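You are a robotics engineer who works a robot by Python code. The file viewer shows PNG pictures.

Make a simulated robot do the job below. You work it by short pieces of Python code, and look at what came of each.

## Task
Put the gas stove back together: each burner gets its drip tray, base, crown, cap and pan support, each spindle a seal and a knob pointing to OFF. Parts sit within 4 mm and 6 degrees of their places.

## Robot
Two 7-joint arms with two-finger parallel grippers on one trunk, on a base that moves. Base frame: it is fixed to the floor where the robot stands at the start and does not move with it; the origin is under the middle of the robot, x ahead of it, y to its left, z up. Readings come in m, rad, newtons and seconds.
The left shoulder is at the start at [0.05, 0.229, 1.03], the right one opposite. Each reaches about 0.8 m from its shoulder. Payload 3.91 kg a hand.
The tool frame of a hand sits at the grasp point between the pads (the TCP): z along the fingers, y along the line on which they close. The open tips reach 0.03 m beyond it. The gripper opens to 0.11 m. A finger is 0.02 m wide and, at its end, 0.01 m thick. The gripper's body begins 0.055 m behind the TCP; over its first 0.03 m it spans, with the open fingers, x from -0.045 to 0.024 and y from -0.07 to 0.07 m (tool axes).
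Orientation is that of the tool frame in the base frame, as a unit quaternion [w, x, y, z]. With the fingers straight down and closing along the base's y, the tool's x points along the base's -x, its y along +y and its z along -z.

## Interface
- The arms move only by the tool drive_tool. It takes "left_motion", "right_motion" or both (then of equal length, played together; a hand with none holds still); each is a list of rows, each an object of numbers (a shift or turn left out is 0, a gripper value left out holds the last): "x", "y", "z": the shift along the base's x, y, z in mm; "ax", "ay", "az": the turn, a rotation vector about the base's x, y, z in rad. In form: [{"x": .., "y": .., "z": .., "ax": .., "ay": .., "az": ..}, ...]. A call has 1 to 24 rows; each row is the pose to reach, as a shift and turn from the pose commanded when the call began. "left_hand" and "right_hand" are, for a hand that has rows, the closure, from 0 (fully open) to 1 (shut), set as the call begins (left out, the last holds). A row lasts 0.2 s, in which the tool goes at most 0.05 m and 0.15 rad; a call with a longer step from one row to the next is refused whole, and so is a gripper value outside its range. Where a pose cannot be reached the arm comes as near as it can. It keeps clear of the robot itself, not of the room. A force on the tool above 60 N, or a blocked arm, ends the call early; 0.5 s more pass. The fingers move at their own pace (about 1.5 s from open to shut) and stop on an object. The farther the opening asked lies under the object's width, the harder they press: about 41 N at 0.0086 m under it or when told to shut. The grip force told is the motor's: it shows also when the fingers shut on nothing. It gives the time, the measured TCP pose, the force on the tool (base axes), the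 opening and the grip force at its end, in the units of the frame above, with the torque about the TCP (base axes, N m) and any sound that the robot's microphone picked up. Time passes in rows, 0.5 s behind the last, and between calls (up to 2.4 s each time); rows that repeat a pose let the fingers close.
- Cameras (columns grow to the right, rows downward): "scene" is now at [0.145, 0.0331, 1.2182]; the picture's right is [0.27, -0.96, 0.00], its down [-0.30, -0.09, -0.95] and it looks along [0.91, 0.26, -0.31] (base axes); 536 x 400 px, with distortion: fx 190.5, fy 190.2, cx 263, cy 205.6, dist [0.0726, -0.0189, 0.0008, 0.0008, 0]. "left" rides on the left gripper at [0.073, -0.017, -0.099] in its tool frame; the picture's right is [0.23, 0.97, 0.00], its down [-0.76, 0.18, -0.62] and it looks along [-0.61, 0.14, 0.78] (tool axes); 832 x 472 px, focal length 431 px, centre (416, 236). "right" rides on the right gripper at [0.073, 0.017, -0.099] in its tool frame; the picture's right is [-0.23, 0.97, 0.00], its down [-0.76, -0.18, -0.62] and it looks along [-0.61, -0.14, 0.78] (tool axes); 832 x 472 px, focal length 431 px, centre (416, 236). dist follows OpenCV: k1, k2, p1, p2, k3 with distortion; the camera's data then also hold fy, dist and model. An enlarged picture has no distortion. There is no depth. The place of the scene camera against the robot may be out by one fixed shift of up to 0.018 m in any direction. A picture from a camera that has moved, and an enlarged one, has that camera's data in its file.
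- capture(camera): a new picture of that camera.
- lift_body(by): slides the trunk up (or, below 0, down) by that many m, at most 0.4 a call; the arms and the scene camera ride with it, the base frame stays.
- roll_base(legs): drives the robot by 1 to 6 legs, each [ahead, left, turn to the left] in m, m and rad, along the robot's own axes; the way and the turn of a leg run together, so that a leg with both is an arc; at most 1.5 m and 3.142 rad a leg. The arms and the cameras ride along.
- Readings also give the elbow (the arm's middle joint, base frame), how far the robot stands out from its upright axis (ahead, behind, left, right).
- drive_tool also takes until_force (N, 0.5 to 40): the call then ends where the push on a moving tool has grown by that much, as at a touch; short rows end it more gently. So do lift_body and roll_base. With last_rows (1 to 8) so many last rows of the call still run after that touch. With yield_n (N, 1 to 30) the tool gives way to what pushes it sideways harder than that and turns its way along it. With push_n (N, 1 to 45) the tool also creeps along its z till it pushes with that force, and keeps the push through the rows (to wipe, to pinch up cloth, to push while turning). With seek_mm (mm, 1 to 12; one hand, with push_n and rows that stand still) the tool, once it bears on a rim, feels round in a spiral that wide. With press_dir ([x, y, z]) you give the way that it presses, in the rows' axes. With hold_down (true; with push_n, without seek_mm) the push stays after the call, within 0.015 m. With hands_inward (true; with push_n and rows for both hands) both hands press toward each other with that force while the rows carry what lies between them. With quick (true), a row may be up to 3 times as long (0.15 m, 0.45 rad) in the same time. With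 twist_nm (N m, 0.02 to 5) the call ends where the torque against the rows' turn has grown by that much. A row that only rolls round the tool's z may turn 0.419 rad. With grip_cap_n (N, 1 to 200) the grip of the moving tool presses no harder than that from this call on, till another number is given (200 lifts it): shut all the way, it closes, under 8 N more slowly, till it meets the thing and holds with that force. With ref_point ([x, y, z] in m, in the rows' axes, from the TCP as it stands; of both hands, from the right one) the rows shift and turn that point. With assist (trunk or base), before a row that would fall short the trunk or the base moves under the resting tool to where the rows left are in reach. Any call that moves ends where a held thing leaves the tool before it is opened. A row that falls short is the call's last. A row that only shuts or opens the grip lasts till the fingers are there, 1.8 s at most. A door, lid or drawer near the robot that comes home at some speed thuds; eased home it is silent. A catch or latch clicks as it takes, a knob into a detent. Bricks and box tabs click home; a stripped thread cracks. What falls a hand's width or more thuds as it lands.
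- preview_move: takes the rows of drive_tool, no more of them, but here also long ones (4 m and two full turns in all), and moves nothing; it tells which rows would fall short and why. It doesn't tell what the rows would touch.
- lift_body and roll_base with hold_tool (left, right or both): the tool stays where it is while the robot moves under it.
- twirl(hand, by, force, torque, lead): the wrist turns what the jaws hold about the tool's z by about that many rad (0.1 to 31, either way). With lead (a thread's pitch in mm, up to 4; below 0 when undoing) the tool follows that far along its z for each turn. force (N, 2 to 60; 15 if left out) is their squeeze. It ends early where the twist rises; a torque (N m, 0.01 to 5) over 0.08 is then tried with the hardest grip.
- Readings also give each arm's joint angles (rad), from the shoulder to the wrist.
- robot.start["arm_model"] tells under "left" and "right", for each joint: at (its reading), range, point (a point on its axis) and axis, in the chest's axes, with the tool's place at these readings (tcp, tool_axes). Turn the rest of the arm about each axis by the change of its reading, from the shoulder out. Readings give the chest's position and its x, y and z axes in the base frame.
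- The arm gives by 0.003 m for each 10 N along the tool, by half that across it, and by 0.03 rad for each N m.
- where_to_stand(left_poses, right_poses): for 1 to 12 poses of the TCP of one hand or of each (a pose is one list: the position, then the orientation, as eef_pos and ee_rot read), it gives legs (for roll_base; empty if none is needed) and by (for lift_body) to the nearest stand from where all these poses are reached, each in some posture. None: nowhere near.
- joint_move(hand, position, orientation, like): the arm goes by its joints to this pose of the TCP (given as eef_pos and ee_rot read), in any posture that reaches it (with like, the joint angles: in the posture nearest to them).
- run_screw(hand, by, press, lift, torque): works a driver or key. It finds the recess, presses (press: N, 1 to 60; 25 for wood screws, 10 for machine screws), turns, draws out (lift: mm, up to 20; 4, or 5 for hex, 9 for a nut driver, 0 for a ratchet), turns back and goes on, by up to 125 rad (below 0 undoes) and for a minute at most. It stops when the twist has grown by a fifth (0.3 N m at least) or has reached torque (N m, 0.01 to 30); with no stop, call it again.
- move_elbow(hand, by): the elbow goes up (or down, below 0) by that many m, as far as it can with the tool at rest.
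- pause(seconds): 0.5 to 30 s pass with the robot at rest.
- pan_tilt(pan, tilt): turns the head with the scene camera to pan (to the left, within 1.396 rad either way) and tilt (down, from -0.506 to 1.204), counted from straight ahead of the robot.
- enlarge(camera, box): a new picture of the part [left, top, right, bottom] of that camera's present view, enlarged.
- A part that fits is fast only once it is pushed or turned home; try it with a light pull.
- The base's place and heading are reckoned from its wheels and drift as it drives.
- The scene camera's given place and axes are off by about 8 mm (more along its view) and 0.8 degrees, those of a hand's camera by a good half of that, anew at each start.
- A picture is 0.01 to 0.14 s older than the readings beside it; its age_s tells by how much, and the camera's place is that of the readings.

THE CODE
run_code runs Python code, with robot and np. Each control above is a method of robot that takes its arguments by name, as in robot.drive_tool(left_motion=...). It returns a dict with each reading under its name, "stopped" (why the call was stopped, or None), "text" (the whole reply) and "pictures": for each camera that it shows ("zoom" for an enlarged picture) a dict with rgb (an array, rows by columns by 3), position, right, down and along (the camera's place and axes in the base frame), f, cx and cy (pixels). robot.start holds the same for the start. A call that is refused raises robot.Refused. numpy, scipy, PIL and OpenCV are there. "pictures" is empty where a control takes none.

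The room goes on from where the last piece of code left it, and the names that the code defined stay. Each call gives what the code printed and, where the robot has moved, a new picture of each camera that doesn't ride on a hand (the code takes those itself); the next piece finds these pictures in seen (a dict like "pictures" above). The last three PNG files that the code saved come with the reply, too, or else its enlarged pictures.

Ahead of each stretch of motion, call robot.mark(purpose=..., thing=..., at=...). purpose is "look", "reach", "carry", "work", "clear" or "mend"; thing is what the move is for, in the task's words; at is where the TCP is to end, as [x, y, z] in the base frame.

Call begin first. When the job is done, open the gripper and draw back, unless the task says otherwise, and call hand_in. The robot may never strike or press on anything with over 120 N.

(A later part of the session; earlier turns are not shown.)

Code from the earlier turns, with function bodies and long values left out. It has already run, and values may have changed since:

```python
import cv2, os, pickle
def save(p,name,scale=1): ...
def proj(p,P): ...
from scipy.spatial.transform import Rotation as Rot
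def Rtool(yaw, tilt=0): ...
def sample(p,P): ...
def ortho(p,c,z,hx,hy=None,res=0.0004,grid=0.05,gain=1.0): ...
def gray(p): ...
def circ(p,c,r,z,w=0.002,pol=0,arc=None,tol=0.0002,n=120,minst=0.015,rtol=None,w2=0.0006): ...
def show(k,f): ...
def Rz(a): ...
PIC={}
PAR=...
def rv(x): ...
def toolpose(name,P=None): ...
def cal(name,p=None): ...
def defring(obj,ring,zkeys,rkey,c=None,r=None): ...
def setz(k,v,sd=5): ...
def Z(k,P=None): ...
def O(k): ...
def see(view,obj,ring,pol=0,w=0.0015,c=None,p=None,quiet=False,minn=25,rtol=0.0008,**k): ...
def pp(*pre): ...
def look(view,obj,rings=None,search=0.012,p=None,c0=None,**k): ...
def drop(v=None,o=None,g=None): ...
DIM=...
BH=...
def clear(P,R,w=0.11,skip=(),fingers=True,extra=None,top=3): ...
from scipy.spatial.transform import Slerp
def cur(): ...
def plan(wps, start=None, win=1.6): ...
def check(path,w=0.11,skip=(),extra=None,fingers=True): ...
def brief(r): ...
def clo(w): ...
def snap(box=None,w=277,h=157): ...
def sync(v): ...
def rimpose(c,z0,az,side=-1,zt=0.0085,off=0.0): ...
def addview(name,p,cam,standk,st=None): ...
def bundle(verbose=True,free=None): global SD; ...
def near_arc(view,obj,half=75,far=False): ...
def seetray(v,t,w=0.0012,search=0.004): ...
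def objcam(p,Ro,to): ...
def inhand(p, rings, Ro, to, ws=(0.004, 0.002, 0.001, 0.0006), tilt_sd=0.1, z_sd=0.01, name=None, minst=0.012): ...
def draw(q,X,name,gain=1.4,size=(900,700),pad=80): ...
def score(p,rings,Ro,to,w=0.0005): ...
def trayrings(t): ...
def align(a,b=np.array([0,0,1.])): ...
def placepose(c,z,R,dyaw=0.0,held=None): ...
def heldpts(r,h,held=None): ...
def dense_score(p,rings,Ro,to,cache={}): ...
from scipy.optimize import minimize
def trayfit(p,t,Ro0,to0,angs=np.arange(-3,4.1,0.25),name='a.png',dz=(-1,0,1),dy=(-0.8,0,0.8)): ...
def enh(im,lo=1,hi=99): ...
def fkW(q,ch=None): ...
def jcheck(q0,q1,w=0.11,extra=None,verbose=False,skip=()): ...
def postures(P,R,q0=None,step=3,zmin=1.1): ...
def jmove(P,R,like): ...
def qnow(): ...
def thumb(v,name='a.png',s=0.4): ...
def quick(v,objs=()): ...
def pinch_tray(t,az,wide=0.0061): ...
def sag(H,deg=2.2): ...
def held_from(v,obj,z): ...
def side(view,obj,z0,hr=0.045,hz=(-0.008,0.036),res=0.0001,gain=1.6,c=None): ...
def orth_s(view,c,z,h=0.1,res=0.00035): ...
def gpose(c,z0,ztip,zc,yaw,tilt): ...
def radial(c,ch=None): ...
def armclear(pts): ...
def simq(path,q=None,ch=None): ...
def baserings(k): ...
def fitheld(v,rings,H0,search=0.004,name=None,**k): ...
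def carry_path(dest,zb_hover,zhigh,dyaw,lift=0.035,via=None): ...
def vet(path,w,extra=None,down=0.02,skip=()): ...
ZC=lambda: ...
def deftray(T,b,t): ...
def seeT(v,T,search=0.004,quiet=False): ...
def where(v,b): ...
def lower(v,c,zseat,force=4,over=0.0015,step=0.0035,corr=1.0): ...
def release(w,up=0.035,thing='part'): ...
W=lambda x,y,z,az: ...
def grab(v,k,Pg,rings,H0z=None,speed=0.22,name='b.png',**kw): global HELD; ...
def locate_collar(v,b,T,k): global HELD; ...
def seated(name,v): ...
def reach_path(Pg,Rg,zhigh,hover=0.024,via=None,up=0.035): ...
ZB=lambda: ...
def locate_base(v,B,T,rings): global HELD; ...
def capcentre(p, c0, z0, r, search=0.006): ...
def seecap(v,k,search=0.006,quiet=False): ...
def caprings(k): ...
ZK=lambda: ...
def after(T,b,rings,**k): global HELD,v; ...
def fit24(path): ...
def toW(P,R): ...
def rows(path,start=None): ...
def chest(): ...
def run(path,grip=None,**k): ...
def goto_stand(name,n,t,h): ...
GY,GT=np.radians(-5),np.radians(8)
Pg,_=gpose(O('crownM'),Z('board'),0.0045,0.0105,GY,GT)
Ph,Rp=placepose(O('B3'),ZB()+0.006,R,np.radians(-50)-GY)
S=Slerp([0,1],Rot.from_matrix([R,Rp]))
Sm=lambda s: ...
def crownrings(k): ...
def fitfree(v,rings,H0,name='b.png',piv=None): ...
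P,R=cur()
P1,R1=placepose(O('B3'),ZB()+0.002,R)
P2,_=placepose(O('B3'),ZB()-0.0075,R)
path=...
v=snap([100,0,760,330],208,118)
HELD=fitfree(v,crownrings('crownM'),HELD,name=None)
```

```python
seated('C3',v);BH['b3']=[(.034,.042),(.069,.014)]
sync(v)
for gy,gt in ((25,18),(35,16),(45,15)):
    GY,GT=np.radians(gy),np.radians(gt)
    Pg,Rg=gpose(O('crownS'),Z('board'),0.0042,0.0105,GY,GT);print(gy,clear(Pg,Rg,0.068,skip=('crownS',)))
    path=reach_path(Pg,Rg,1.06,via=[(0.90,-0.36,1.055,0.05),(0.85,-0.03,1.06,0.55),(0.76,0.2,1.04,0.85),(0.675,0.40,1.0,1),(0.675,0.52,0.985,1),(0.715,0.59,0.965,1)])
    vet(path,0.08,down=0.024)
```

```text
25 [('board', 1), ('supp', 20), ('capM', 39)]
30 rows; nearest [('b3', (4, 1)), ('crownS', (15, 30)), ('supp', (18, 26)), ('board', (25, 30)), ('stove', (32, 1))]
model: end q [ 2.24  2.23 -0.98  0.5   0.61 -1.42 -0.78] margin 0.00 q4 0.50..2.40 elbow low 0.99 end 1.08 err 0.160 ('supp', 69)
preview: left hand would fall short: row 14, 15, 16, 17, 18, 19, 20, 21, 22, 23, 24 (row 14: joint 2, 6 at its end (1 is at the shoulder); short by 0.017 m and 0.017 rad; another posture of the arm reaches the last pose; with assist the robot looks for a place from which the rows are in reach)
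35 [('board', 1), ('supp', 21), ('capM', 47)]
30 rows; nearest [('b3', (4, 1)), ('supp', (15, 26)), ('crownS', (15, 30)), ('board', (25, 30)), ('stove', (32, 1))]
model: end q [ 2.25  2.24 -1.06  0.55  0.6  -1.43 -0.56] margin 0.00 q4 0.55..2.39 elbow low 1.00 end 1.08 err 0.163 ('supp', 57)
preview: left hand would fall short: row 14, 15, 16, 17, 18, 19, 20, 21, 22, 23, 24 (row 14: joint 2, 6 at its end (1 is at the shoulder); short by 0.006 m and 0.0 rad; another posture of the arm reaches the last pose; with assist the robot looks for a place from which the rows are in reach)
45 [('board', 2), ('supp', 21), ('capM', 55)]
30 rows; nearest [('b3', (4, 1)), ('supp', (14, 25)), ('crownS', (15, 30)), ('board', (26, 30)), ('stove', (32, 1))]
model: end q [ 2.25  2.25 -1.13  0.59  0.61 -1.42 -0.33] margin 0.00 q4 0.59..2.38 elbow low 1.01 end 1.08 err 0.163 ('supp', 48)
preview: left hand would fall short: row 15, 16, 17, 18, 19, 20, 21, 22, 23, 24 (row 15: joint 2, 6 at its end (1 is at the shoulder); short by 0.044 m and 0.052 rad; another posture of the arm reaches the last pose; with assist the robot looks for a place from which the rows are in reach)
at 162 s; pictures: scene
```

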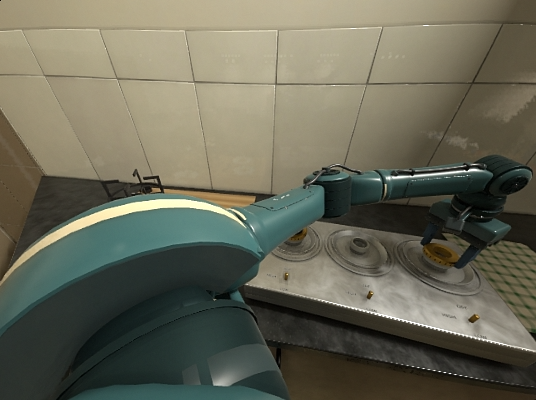

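```python
zb=Z('board')
save(np.hstack([ortho(cal(v_),(0.841,0.4665),zb+0.18,0.095,res=0.00038,grid=0.02,gain=1.8) for v_ in ('L2','S2','L41')]),'a.png')
def sideplane(view,c,az,z0,hr=0.095,hz=(-0.01,0.195),res=0.00025):
    p=cal(view);u=np.array([np.cos(az),np.sin(az),0]); ss=np.arange(-hr,hr,res); zs=np.arange(hz[1],hz[0],-res)
    X=np.r_[c,z0]+ss[None,:,None]*u+zs[:,None,None]*np.array([0,0,1.])
    im=np.ascontiguousarray((255*(sample(p,X)/255.)**(1/1.8)).astype(np.uint8))
    for z in np.arange(0,hz[1],0.01):
        cv2.putText(im,'%d'%round(z*1e3),(2,int((hz[1]-z)/res)+4),0,0.35,(255,255,0),1)
        for s in np.arange(-0.08,0.081,0.01): cv2.drawMarker(im,(int(round((s+hr)/res)),int(round((hz[1]-z)/res))),(0,255,255) if abs(s)>1e-6 else (255,0,0),cv2.MARKER_CROSS,5,1)
    return im
save(np.hstack([sideplane('S2',(0.841,0.4665),np.radians(-53),zb),sideplane('L4',(0.841,0.4665),np.radians(-53),zb)]),'b.png')
```

```text
at 162 s; pictures: a.png, b.png
```

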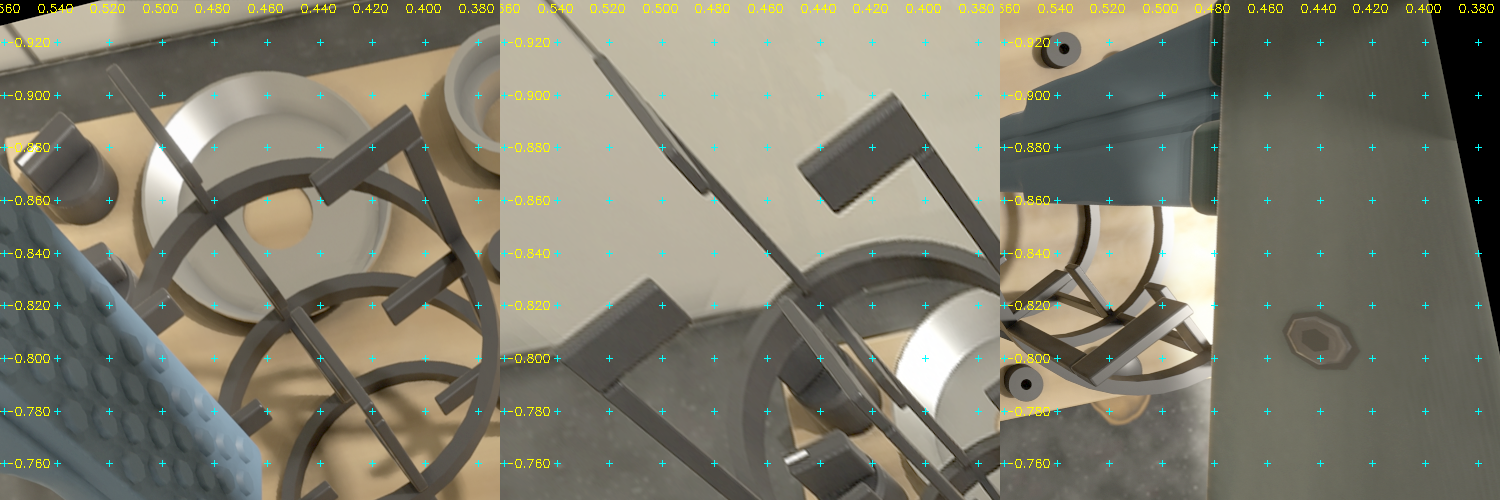

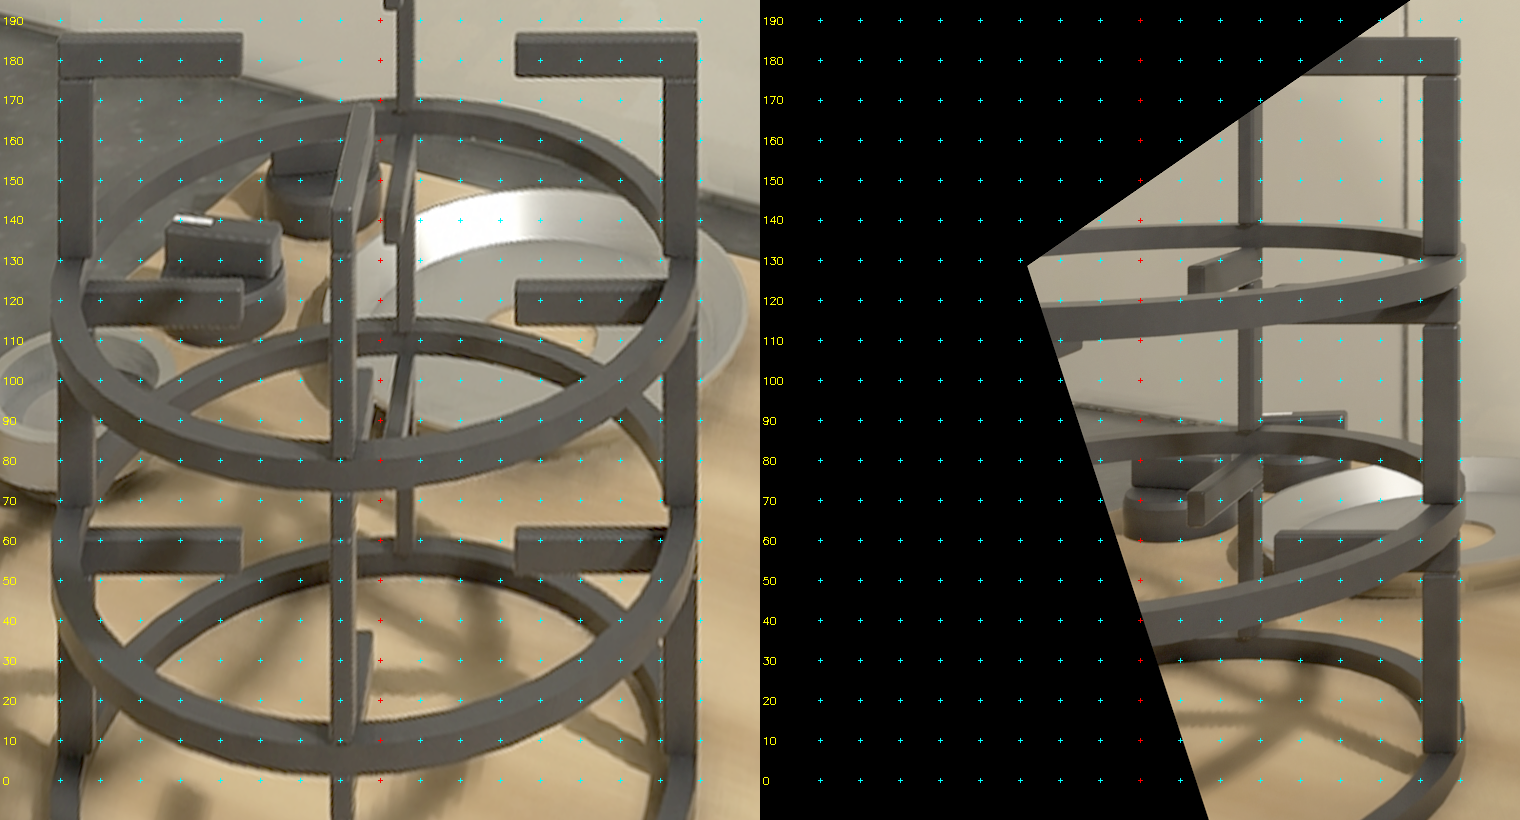

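```python
def grads(p,s=1.2):
    if '_gx' not in p:
        g=cv2.GaussianBlur(gray(p),(0,0),s); p['_gx']=cv2.Sobel(g,cv2.CV_32F,1,0)/8;p['_gy']=cv2.Sobel(g,cv2.CV_32F,0,1)/8
    return p['_gx'],p['_gy']
def seg(a,b,n=20):
    a=np.array(a,float);b=np.array(b,float);X=np.linspace(a,b,n);return np.c_[X,np.tile((b-a)/np.linalg.norm(b-a),(n,1))]
def arcpts(r,z,a0=0,a1=360,n=60):
    t=np.radians(np.linspace(a0,a1,n));return np.c_[r*np.cos(t),r*np.sin(t),0*t+z,-np.sin(t),np.cos(t),0*t]
def lscore(q,G,M,R,t,per=False):
    X=M[:,:3]@R.T+t; uv=proj(q,X); d=proj(q,X+1e-4*M[:,3:]@R.T)-uv; d/=np.linalg.norm(d,axis=1)[:,None]; uv=uv.astype(np.float32)
    gx=cv2.remap(G[0],uv[None,:,0],uv[None,:,1],cv2.INTER_LINEAR)[0];gy=cv2.remap(G[1],uv[None,:,0],uv[None,:,1],cv2.INTER_LINEAR)[0]
    n=np.linalg.norm(gx*d[:,1:]-gy*d[:,:1],axis=1);m=np.sqrt((gx**2+gy**2).sum(1)); s=(n/(m+1e-6))**8*m/(m+0.02)
    return s if per else s.mean()
def blurG(p,s):
    g=cv2.GaussianBlur(gray(p),(0,0),s); return cv2.Sobel(g,cv2.CV_32F,1,0)/8*(s/1.2),cv2.Sobel(g,cv2.CV_32F,0,1)/8*(s/1.2)
def fitmodel(q,p,M,R0,t0,free,grid,step=None,sig=(3.0,1.3),top=4,piv=None):
    # x: dx dy dz (mm), rx ry rz (deg), in the model's own axes
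    piv=np.zeros(3) if piv is None else np.array(piv)
    def H_(y):
        x=np.zeros(6);x[free]=y;Q=rv(np.radians(x[3:])); return R0@Q,t0+R0@(x[:3]*1e-3+piv-Q@piv)
    G=blurG(p,sig[0]); C_=np.stack(np.meshgrid(*grid,indexing='ij'),-1).reshape(-1,len(free)).astype(float)
    S=[lscore(q,G,M,*H_(y)) for y in C_]; out=[]; G2=blurG(p,sig[1]); n=len(free)
    for i in np.argsort(S)[::-1][:top]:
        y=C_[i]
        for g,st in ((G,0.5),(G2,0.2)):
            o=minimize(lambda y:-lscore(q,g,M,*H_(y)),y,method='Nelder-Mead',options=dict(initial_simplex=y+np.vstack([np.zeros(n),st*np.eye(n)]),maxfev=90*n,xatol=0.01,fatol=1e-5));y=o.x
        out.append((-o.fun,y))
    out.sort(key=lambda o:-o[0]);print('fit',[round(float(o[0]),3) for o in out],np.round(out[0][1],2))
    return H_(out[0][1])
def suppmodel(ring=True,rin=0.072,rout=0.080,zt=0.0617):
    L=[]
    for k in range(4):
        Q=Rz(k*np.pi/2)
        for s in (-1,1):
            m=seg((0.036,s*0.0019,zt),(0.078,s*0.0019,zt),16);L.append(np.c_[m[:,:3]@Q.T,m[:,3:]@Q.T])
    if ring: L+=[arcpts(rin,0.006,n=90),arcpts(rout,0.006,n=90)]
    return np.vstack(L)
SUP=suppmodel()
SP={}
for v_ in ('L2','L41','S2'):
    q=cal(v_); R_,t_=fitmodel(q,PIC[v_],SUP,Rz(np.radians(37)),np.r_[0.841,0.4665,Z('board')+0.124],[0,1,5],[np.arange(-2,2.1,1),np.arange(-2,2.1,1),np.arange(-3,3.1,1)])
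    print(v_,t_,np.degrees(np.arctan2(R_[1,0],R_[0,0])));SP[v_]=(R_,t_)
    if v_=='L41': draw(q,SUP[:,:3]@R_.T+t_,'a.png',gain=1.8)
for v_,b in (('L3','b1'),('L3','b2'),('R2','b1')):
    for r_,pol in ((0.0825,1),(0.087,0)): show(v_+b,circ(cal(v_),O(b),r_,Z('stove')+0.004,w=0.002,tol=0.0005,pol=pol,n=240))
save(ortho(cal('L46'),O('b3')+[0.04,0.045],Z('stove')+0.004,0.04,res=0.0001,grid=0.01),'b.png')
```

```text
fit [0.518, 0.475, 0.475, 0.475] [1.3  0.3  0.56]
L2 [0.8419 0.4675 0.996 ] 37.558504112448645
fit [0.271, 0.27, 0.27, 0.27] [ 0.41  0.39 -0.02]
L41 [0.8411 0.4671 0.996 ] 36.98224187475089
fit [0.72, 0.72, 0.72, 0.72] [2.01 0.85 0.29]
S2 [0.8421 0.4684 0.996 ] 37.28991137557178
L3b1 c [ 0.8742 -0.0705] r 81.18 z 0.9391 n 232 rms 0.08
L3b1 c [ 0.8742 -0.0705] r 86.34 z 0.9391 n 210 rms 0.10
L3b2 c [ 0.8941 -0.2512] r 81.13 z 0.9391 n 187 rms 0.09
L3b2 c [ 0.8941 -0.2512] r 86.34 z 0.9391 n 179 rms 0.11
R2b1 c [ 0.8742 -0.0706] r 81.19 z 0.9391 n 238 rms 0.08
R2b1 c [ 0.8742 -0.0706] r 86.28 z 0.9391 n 234 rms 0.09
at 162 s; pictures: a.png, b.png
```

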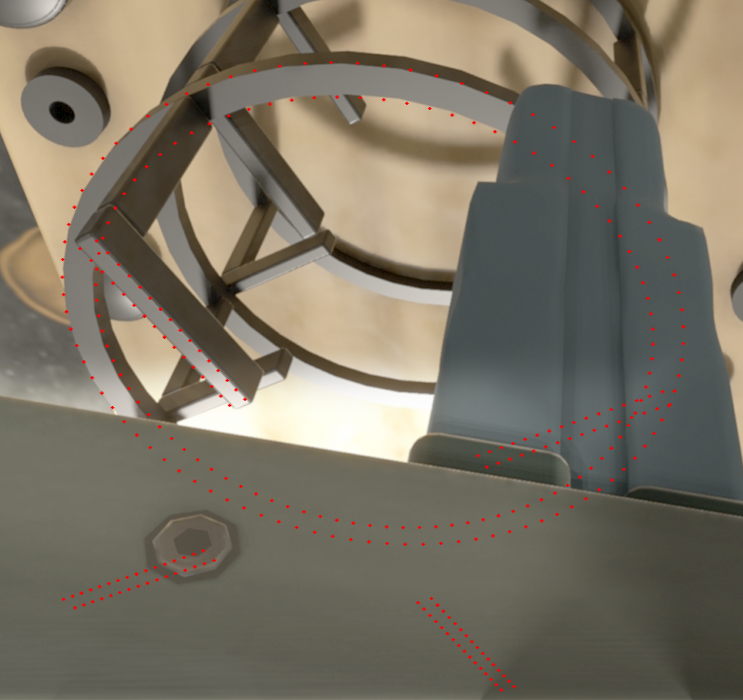

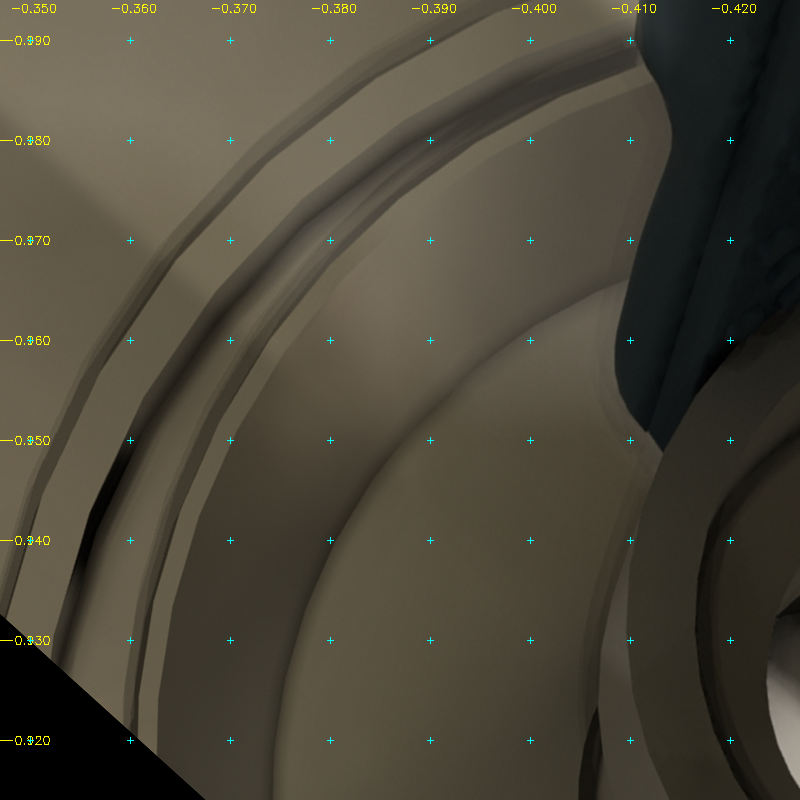

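```python
setz('ridge',0.004,1)
for b in ('b1','b2','b3'): defring(b,'ridge',['stove','ridge'],'ridge',None,0.0812)
def seeR(v,b,quiet=True): return see(v,b,'ridge',pol=1,w=0.0012,tol=0.0004,n=240,quiet=quiet,minn=40,rtol=0.001)
for v_,b in (('L3','b1'),('L3','b2'),('R2','b1'),('R2','b2'),('L20','b1'),('L33','b1'),('L29','b2'),('L46','b3'),('L45','b3'),('L50','b3')): seeR(v_,b,False)
bundle();pp('z:ridge','r:ridge','z:st','o:b1','o:b2','o:b3')
SY=np.radians(37.2);SC=np.array([0.8417,0.4673]);RG=0.0465
def supp_grasp(c,yaw,zbot):
    u=np.array([np.cos(yaw),np.sin(yaw)]); return np.r_[c-RG*u,zbot+0.062-0.0145+0.03],Rtool(yaw)
Pg,Rg=supp_grasp(SC,SY,Z('board')+0.124)
sync('L51');DIM['supp']=(0.081,0.186)
p1=reach_path(Pg,Rg,1.06,via=[(0.90,-0.36,1.06,0.05),(0.87,-0.1,1.085,0.45)])[:9]
P,R=cur();S=Slerp([0,1],Rot.from_matrix([R,Rg]));Sm=lambda s:S(s).as_matrix()
p1=[(P,R)]+plan([(P+[0,0,0.035],R,0.55),(np.array([0.905,-0.36,1.06]),Sm(0.06)),(np.array([0.89,-0.1,1.085]),Sm(0.4))],win=1.3)
hov=Pg+[0,0,0.022]
p2=plan([(np.array([0.87,0.2,1.115]),Sm(0.8)),(hov+[0.008,-0.04,0.022],Rg),(hov+[0,0,0.005],Rg,0.4),(hov,Rg,0.1)],p1[-1],win=1.3)
check(p1,0.08);check(p2,0.016);ok=vet(p1+p2,0.016,down=0.022)
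```

```text
L3 b1 ridge d [-0.12  0.07] dr -0.02 n 232 rms 0.08
L3 b2 ridge d [-0.13  0.18] dr -0.07 n 187 rms 0.09
R2 b1 ridge d [-0.12 -0.01] dr -0.01 n 238 rms 0.08
R2 b2 ridge d [-0.17  0.15] dr -0.06 n 210 rms 0.09
L20 b1 ridge d [-0.19  0.15] dr -0.06 n 87 rms 0.10
L33 b1 ridge d [0.06 0.06] dr 0.02 n 80 rms 0.12
L29 b2 ridge d [0.02 0.13] dr -0.00 n 124 rms 0.10
L46 b3 ridge d [-0.01  0.01] dr -0.00 n 128 rms 0.09
L45 b3 ridge d [-0.08  0.46] dr -0.01 n 84 rms 0.11
L50 b3 ridge d [-0.05  0.03] dr -0.02 n 91 rms 0.10
hand-eye [-3.64  2.24  0.65  2.42  1.83 -6.28] +- [0.19 0.12 0.33 0.26 0.36 0.46]
worst [(1.4, ('L8', 'sp1', 'top')), (1.1, ('L4', 'baseL', 'out')), (1.1, ('L26', 'T3', 'floor')), (1.1, ('L14', 'trayM', 'floor'))]
z:stove [935.03] +- [0.35]
o:b1 [874.35 -70.53] +- [0.22 0.21]
o:b2 [ 894.3  -251.38] +- [0.24 0.27]
o:b3 [ 914.13 -432.08] +- [0.28 0.37]
z:ridge [3.79] +- [0.08]
r:ridge [81.27] +- [0.06]
11 rows; nearest [('b3', (4, 1)), ('stove', (32, 1)), ('b1', (65, 9)), ('b2', (70, 6))]
16 rows; nearest [('supp', (8, 16)), ('b1', (69, 1)), ('stove', (121, 1)), ('knobA', (191, 10)), ('board', (194, 16))]
27 rows; nearest [('b3', (-10, 1)), ('supp', (8, 27)), ('stove', (32, 1)), ('b1', (65, 10)), ('b2', (70, 6))]
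model: end q [ 1.27  2.29 -1.37  1.15  1.76 -1.63  0.24] margin 0.11 q4 0.90..1.96 elbow low 1.15 end 1.24 err 0.000 ('b1', 125)
preview: every row is in reach
at 162 s; pictures: scene
```

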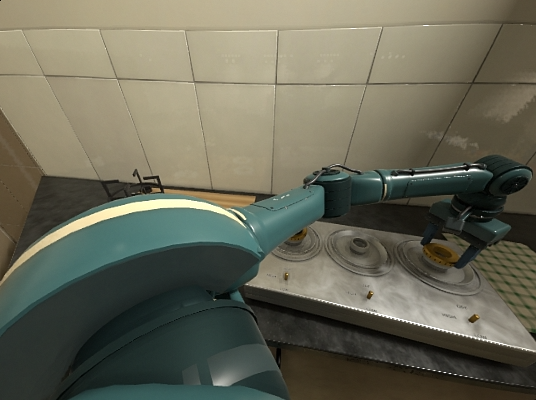

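```python
robot.mark(purpose='clear',thing='medium crown',at=[float(x) for x in p1[-1][0]])
r=run(p1,grip=clo(0.08))
robot.mark(purpose='reach',thing='pan support',at=[float(x) for x in Pg])
r=run(p2,grip=clo(0.015))
v=snap([0,0,832,400]);q=cal(v)
R_,t_=fitmodel(q,PIC[v],SUP,Rz(SY),np.r_[SC,Z('board')+0.124],[0,1,2,5],[np.arange(-3,3.1,1),np.arange(-3,3.1,1),[-1,0,1],np.arange(-2,2.1,1)])
print(t_,np.degrees(np.arctan2(R_[1,0],R_[0,0])));draw(q,SUP[:,:3]@R_.T+t_,'a.png',gain=1.8,size=(1400,900))
```

```text
t 165.3 pos [ 0.8897 -0.1015  1.0838] F [-0.8, -0.2, -0.1] w 0.0804 gf 0.2 q [ 1.32  1.34 -0.99  1.9   1.58 -1.86  0.98] ez 1.18 cz 1.186 off [-0.3 -1.5 -1.2] [3. 4. 3.]
t 168.9 pos [0.8041 0.4389 1.0953] F [0.4, -0.2, 0.1] w 0.0153 gf 0.1 q [ 1.29  2.28 -1.28  1.13  1.71 -1.72  0.24] ez 1.24 cz 1.181 off [-0.6 -0.2 -0.2] [-3.  1. -4.]
view L52 (1201, 2499, 3)
fit [0.473, 0.467, 0.462, 0.43] [-1.68  0.16  0.37 -0.01]
[0.8403 0.4664 0.9964] 37.18972494726778
at 169 s; pictures: scene, a.png
```

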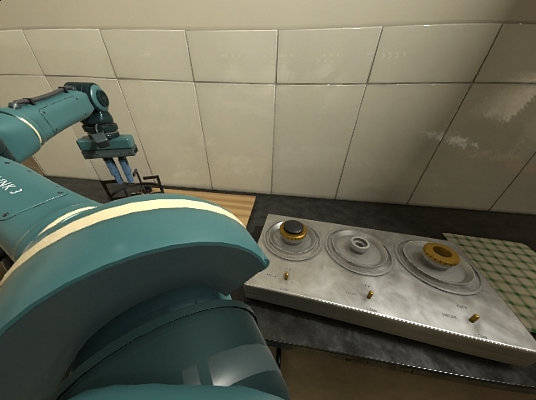

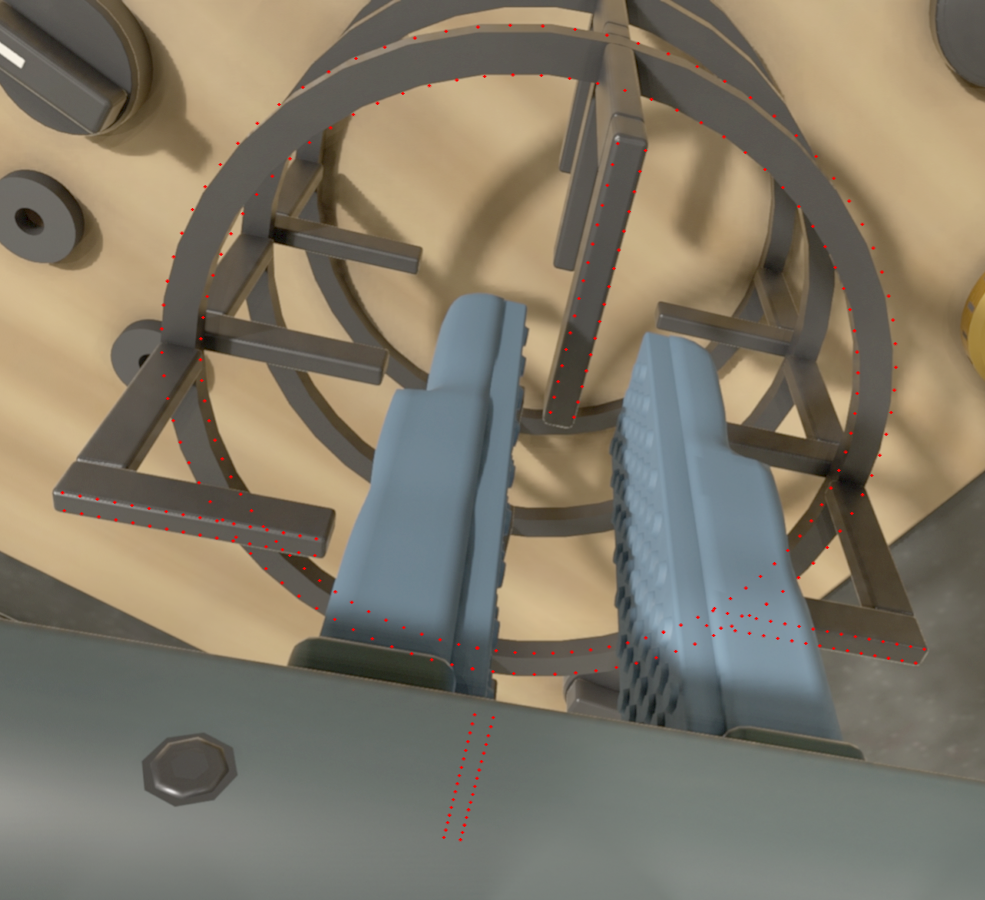

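```python
zr=Z('board')+0.124+0.006
for z in (zr,zr+0.001):
    show('out top',circ(q,t_[:2],0.0795,z,w=0.0015,tol=0.0004,pol=1,n=300))
    show('in top',circ(q,t_[:2],0.072,z,w=0.0015,tol=0.0004,pol=-1,n=300))
save(ortho(q,t_[:2],zr,0.09,res=0.00018,grid=0.02,gain=1.8),'a.png')
```

```text
out top c [0.8413 0.467 ] r 80.02 z 1.0020 n 214 rms 0.10
in top c [0.8394 0.4652] r 70.60 z 1.0020 n 141 rms 0.17
out top c [0.8409 0.4665] r 79.61 z 1.0030 n 215 rms 0.11
in top c [0.8409 0.4666] r 72.75 z 1.0030 n 122 rms 0.16
at 169 s; pictures: a.png
```

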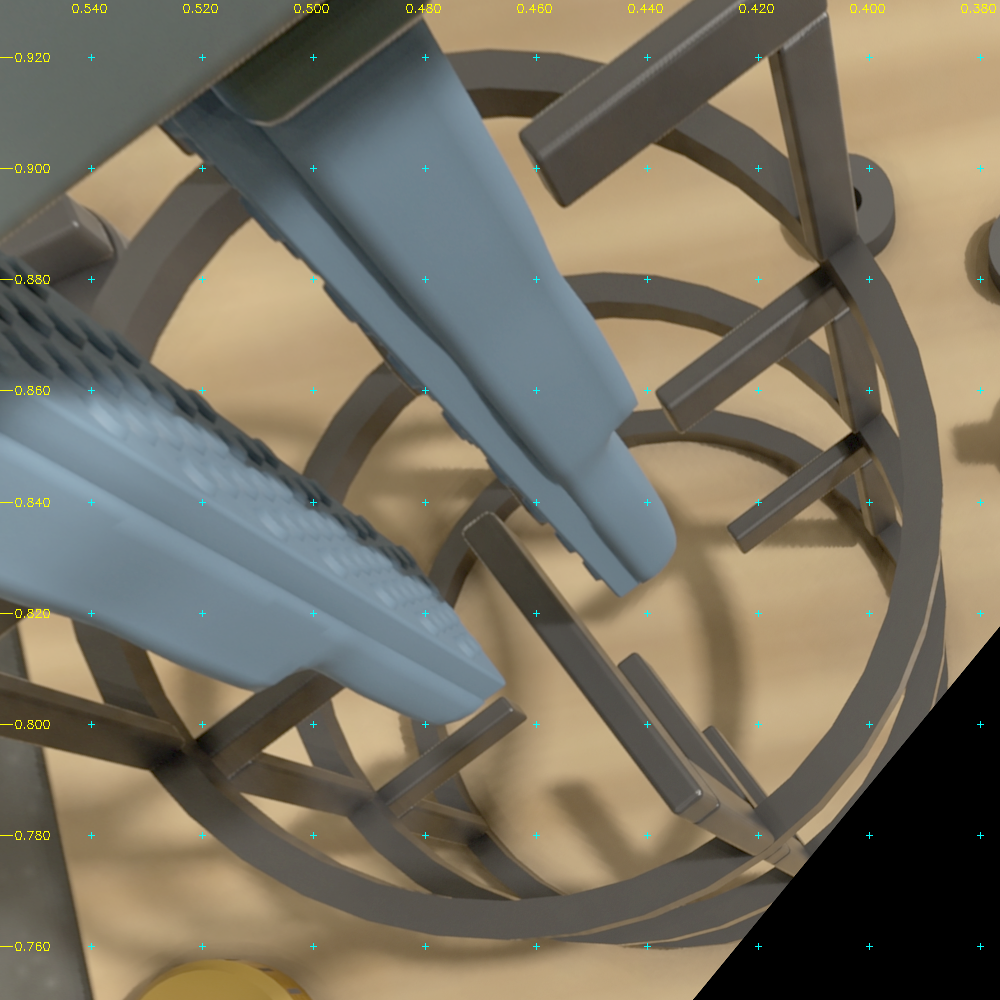

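```python
def suppmodel(rin=0.0729,rout=0.0798,zt=0.0617,zr=0.0062):
    L=[]
    for k in range(4):
        Q=Rz(k*np.pi/2)
        for s in (-1,1):
            m=seg((0.036,s*0.0021,zt),(0.078,s*0.0021,zt),14);L.append(np.c_[m[:,:3]@Q.T,m[:,3:]@Q.T])
        if k%2: m=seg((0.036,(1 if k==1 else -1)*0.0024,0.053),(0.07,(1 if k==1 else -1)*0.0024,0.053),12);L.append(np.c_[m[:,:3]@Q.T,m[:,3:]@Q.T])
    L+=[arcpts(rin,zr,80,280,n=70),arcpts(rout,zr,n=130),arcpts(rin,0,-65,65,n=40),arcpts(rout,0,130,230,n=25)]
    return np.vstack(L)
SUP=suppmodel()
def see_supp(v,c,yaw,zbot):
    q=cal(v);R_,t_=fitmodel(q,PIC[v],SUP,Rz(yaw),np.r_[c,zbot],[0,1,2,5],[np.arange(-3,3.1,1),np.arange(-3,3.1,1),[-1,0,1],np.arange(-2,2.1,1)])
    yaw=np.arctan2(R_[1,0],R_[0,0]);print(t_,np.degrees(yaw)); return R_,t_,yaw
def held_supp(v,H0,name='a.png',wide=True):
    q=objcam(PIC[v],np.eye(3),np.zeros(3))
    g=[[-1,0,1],[0],[-1,0,1],[-1,0,1],np.arange(-2,8.1,1),[-1,0,1]] if wide else [[0],[0],[-.5,0,.5],[-.5,0,.5],np.arange(-1.5,1.6,0.5),[0]]
    H=fitmodel(q,PIC[v],SUP,*H0,[0,1,2,3,4,5],g,piv=[-RG,0,0.0575])
    if name: draw(q,SUP[:,:3]@H[0].T+H[1],name,gain=1.8,size=(1000,800))
    return H
R_,t_,SY=see_supp(v,t_[:2],SY,Z('board')+0.124)
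sync(v);Pg,Rg=supp_grasp(t_[:2],SY,t_[2])
r=run(plan([(Pg,Rg,0.2)],win=1.2),until_force=5)
r=run([cur()],grip=1.0,grip_cap_n=200)
H0=(Rg.T@R_,Rg.T@(t_-Pg))
P,R=cur();robot.mark(purpose='carry',thing='pan support',at=[0.828,-0.076,1.012])
r=run(plan([(P+[0,0,0.025],R,0.25)],win=1.2))
v=snap([0,0,832,400]);HELD=held_supp(v,H0);print('tilt',(toolpose(v)[0]@HELD[0])[:,2])
```

```text
fit [0.599, 0.599, 0.591, 0.591] [ 0.83 -0.22 -0.13  0.25]
[0.8411 0.4667 0.9959] 37.44767490902635
t 170.4 pos [0.8045 0.4392 1.0737] F [-0.2, 0.5, 0.1] w 0.0153 gf 0.1 q [ 1.33  2.29 -1.35  1.15  1.7  -1.67  0.26] ez 1.23 cz 1.181 off [0.3 0.8 0.3] [ 2. -6.  2.]
t 170.9 pos [0.8079 0.4391 1.0724] F [-1.3, 0.1, 1.0] w 0.0044 gf 40.7 q [ 1.33  2.28 -1.35  1.15  1.7  -1.67  0.25] ez 1.23 cz 1.181 off [ 3.7  0.6 -1. ] [ 2. -5.  2.]
t 172.0 pos [0.8055 0.4405 1.0967] F [0.4, 0.3, -2.3] w 0.0043 gf 40.9 q [ 1.28  2.28 -1.27  1.12  1.71 -1.72  0.24] ez 1.24 cz 1.181 off [-0.2  1.8 -1.3] [-3.  2. -1.]
view L53 (1201, 2499, 3)
fit [0.58, 0.575, 0.575, 0.558] [-1.4   0.29 -0.09  0.02 -0.15 -0.1 ]
tilt [-0.0016  0.001   1.    ]
at 172 s; pictures: scene, a.png
```

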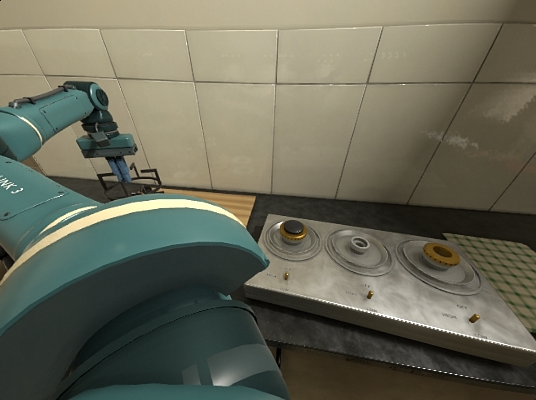

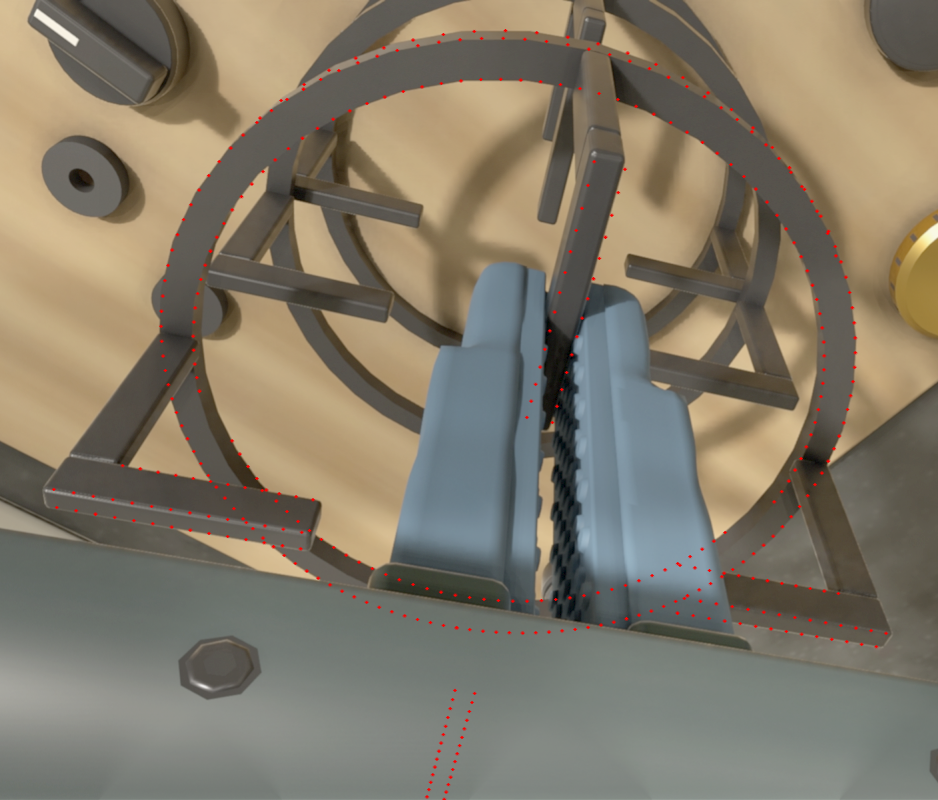

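```python
d=O('b1')-O('b3');STOVE_YAW=np.arctan2(d[1],d[0])-np.pi/2;print(np.degrees(STOVE_YAW))
def supp_pts(): return np.vstack([arcpts(0.08,0,n=40)[:,:3],arcpts(0.073,0,n=40)[:,:3]])@HELD[0].T+HELD[1]
def supp_carry(b,via):
    P,R=cur();X=(R@HELD[0])[:,0];Ph,Rp=placepose(O(b),Z('stove')+0.008,R,STOVE_YAW-np.arctan2(X[1],X[0]))
    S=Slerp([0,1],Rot.from_matrix([R,Rp]))
    w=[(np.array(x[:3]),S(x[3]).as_matrix(),0.85) for x in via]+[(Ph+[0,0,0.072],Rp,0.7),(Ph+[0,0,0.022],Rp,0.5),(Ph+[0,0,0.005],Rp,0.2),(Ph,Rp,0.08)]
    return plan(w,win=1.3),Ph,Rp
DIM['supp']=(0.081,0.124);sync(v)
path,Ph,Rp=supp_carry('b1',[(0.83,0.30,1.10,0.3),(0.835,0.0,1.10,0.95)])
if vet(path,0.005,supp_pts(),0.008):
    r=run(path)
    if not r['stopped']:
        v=snap([0,0,832,400]);thumb(v,s=0.5)
```

```text
6.277523391887649
20 rows; nearest [('b1', (4, 18)), ('stove', (8, 20)), ('supp', (24, 1)), ('b2', (55, 15)), ('knobA', (119, 2))]
model: end q [ 0.81  1.5  -0.71  2.16  1.59 -1.68  1.46] margin 0.05 q4 1.19..2.16 elbow low 1.16 end 1.17 err 0.000 ('b1', 161)
preview: every row is in reach
t 176.3 pos [ 0.8308 -0.0767  1.0215] F [-0.6, -0.2, -2.6] w 0.0043 gf 41.5 q [ 1.03  1.51 -0.92  2.15  1.61 -1.69  1.46] ez 1.18 cz 1.184 off [ 1.2 -0.9  0.9] [-1. -3.  1.]
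view L54 (1201, 2499, 3)
at 176 s; pictures: scene, a.png
```

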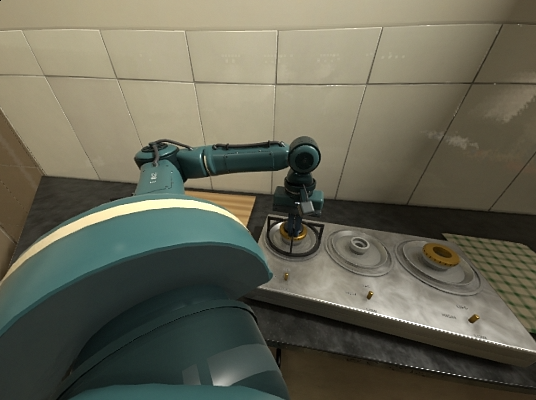

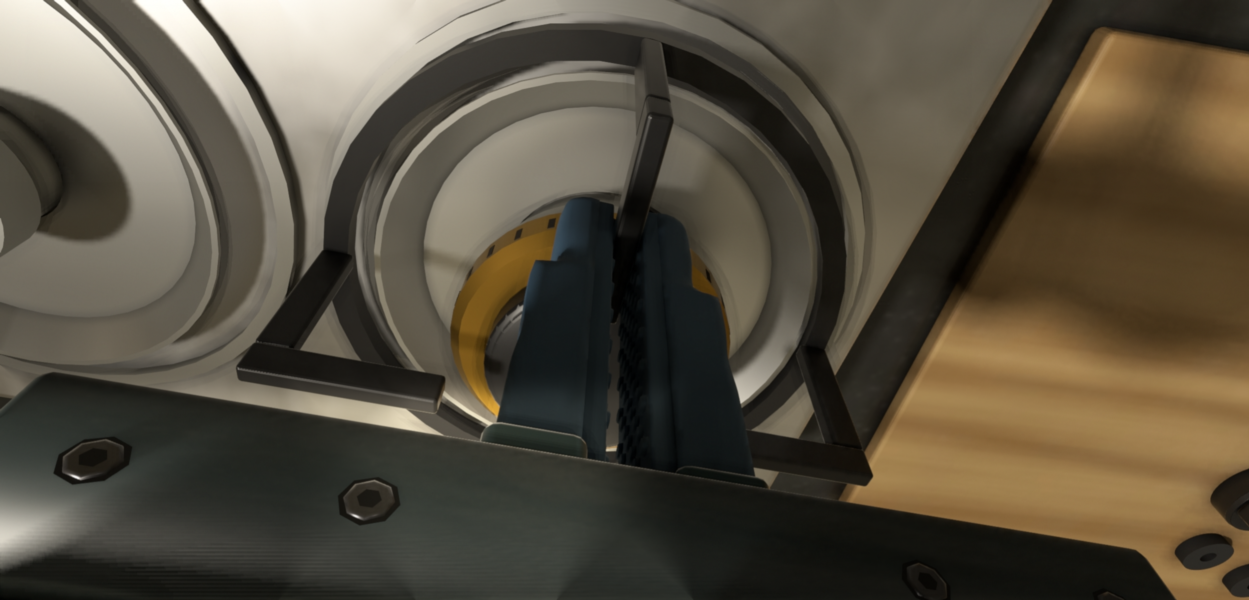

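```python
def locate_supp(v,b,T):
    global HELD
    seeT(v,T);quick(v);HELD=held_supp(v,HELD,name='a.png',wide=False);where(v,b);pp('v:'+v)
locate_supp(v,'b1','T1')
```

```text
L54 T1 floor d [ 0.44 -0.17] dr 0.01 n 160 rms 0.06
L54 T1 in d [ 0.51 -0.1 ] dr 0.10 n 179 rms 0.08
fit [0.587, 0.587, 0.587, 0.583] [ 0.26 -0.08  0.28 -0.08  0.3  -0.04]
part - place, mm [ 0.43 -2.3 ] bottom z above stove 9.4 tilt [3.7 5.1] mrad
v:L54 [-0.37  0.16 -0.15  0.01  0.03  0.02] +- [0.09 0.1  0.12 0.91 0.89 1.  ]
at 176 s; pictures: a.png
```

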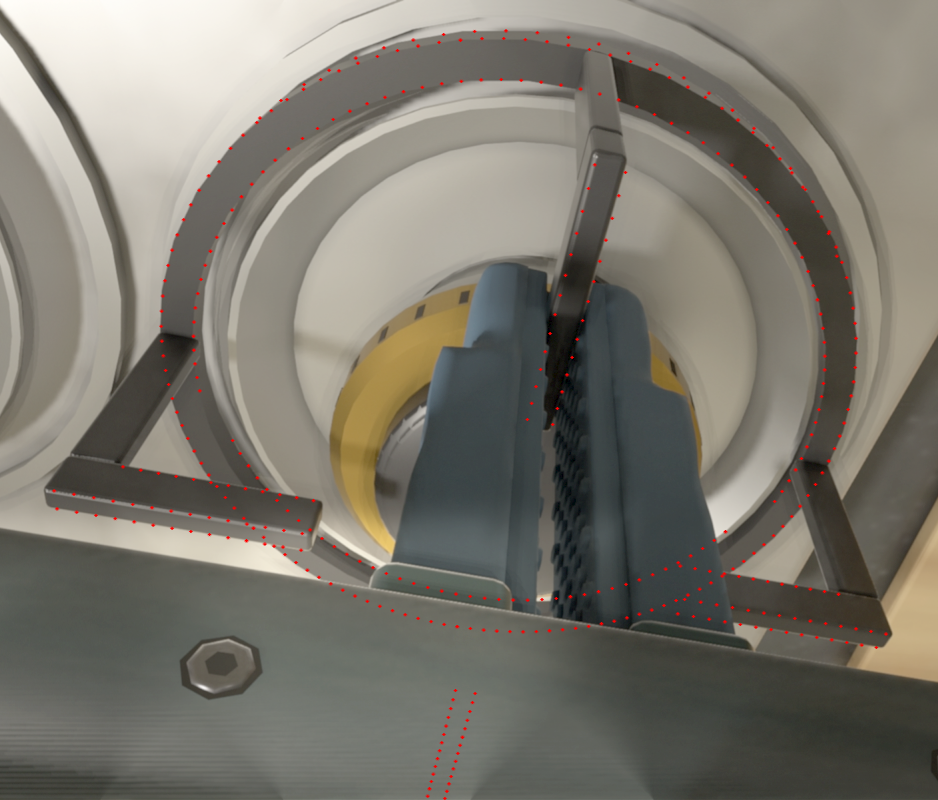

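```python
r=lower(v,O('b1'),Z('stove'),corr=0.9,step=0.0025)
def after_supp(b,T):
    global v,HELD
    v=snap([0,0,832,400]);seeT(v,T,quiet=True);quick(v);HELD=held_supp(v,HELD,name=None,wide=False);where(v,b);thumb(v,s=0.35)
after_supp('b1','T1')
```

```text
t 177.6 pos [ 0.8295 -0.0747  1.0121] F [-0.6, 0.1, 0.0] w 0.0043 gf 40.9 q [ 1.01  1.52 -0.93  2.16  1.59 -1.65  1.45] ez 1.18 cz 1.184 off [-0.1  0.9  1.1] [ 2. -5. -4.]
part bottom above its seat, mm: -0.4
view L55 (1201, 2499, 3)
fit [0.566, 0.563, 0.56, 0.559] [ 0.02 -0.34 -0.01  0.17 -0.04  0.17]
part - place, mm [0.59 0.23] bottom z above stove 0.0 tilt [-1.2  0.1] mrad
at 178 s; pictures: scene, a.png
```

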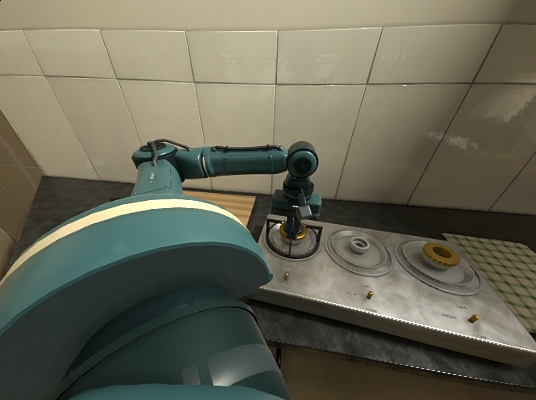

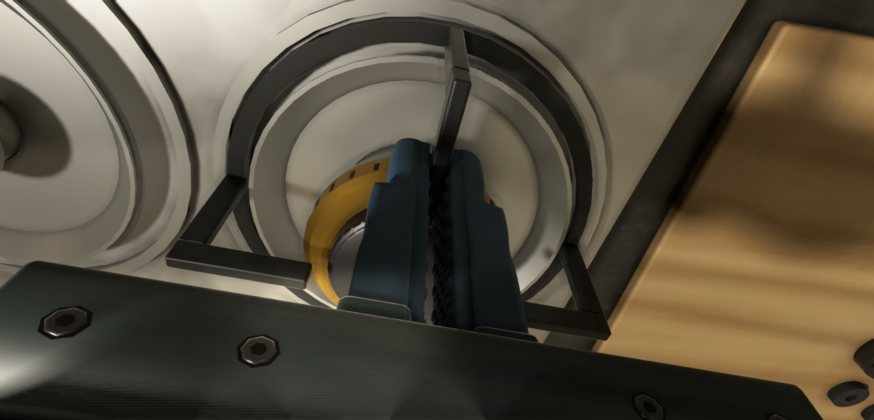

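```python
BH['b1']=[(.081,.062)];sync(v)
for gy,gt in ((35,16),):
    GY,GT=np.radians(gy),np.radians(gt)
    Pg,Rg=gpose(O('crownS'),Z('board'),0.0042,0.0105,GY,GT);print(gy,clear(Pg,Rg,0.068,skip=('crownS',)))
    path=reach_path(Pg,Rg,1.06,via=[(0.86,0.02,1.06,0.05),(0.89,0.25,1.06,0.4),(0.83,0.46,1.06,0.9),(0.725,0.575,1.045,1),(Pg[0]-0.004,Pg[1],0.98,1)],up=0.04)
    ok=vet(path,0.068,down=0.024)
```

```text
35 [('board', 1), ('supp', 21), ('capM', 47)]
24 rows; nearest [('b1', (-15, 1)), ('crownS', (10, 24)), ('supp', (21, 18)), ('board', (25, 24)), ('stove', (47, 1))]
model: end q [ 1.79  2.26 -1.85  0.53  1.72 -1.14 -0.44] margin 0.15 q4 0.53..2.16 elbow low 1.14 end 1.14 err 0.000 ('supp', 85)
preview: every row is in reach
at 178 s; pictures: scene
```

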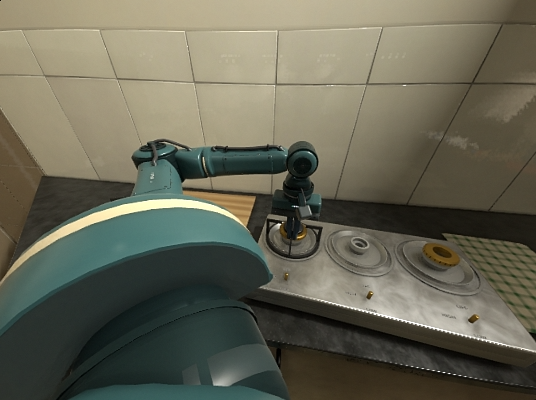

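```python
robot.mark(purpose='reach',thing='small crown',at=[float(x) for x in Pg])
r=run(path,grip=clo(0.068))
v=snap([0,0,832,330]);look(v,'crownS',search=0.006,minst=0.005);bundle();pp('st:B','v:'+v,'r:crownS');thumb(v)
```

```text
t 183.6 pos [0.7233 0.5973 0.9278] F [0.0, -0.1, -0.1] w 0.0681 gf 0.0 q [ 1.75  2.28 -1.75  0.56  1.65 -1.2  -0.42] ez 1.15 cz 1.186 off [-1.2  2.  -1.3] [ 0.  8. -3.]
view L56 (991, 2499, 3)
L56 crownS in d [-0.55 -0.3 ] dr 0.04 n 113 rms 0.03
L56 crownS flat d [-0.6  -0.29] dr -0.16 n 111 rms 0.06
hand-eye [-3.64  2.24  0.69  2.43  1.76 -6.28] +- [0.19 0.12 0.33 0.26 0.35 0.45]
worst [(1.4, ('L8', 'sp1', 'top')), (1.1, ('L4', 'baseL', 'out')), (1.1, ('L26', 'T3', 'floor')), (1.1, ('L14', 'trayM', 'floor'))]
r:crownSin [12.08] +- [0.05]
r:crownSflat [24.84] +- [0.11]
st:B [-1.84  0.93 -0.2 ] +- [0.32 0.53 0.76]
v:L56 [ 0.28  0.21 -0.13  0.12 -0.24  0.  ] +- [0.57 0.45 0.47 0.97 0.97 1.  ]
at 184 s; pictures: scene, a.png
```

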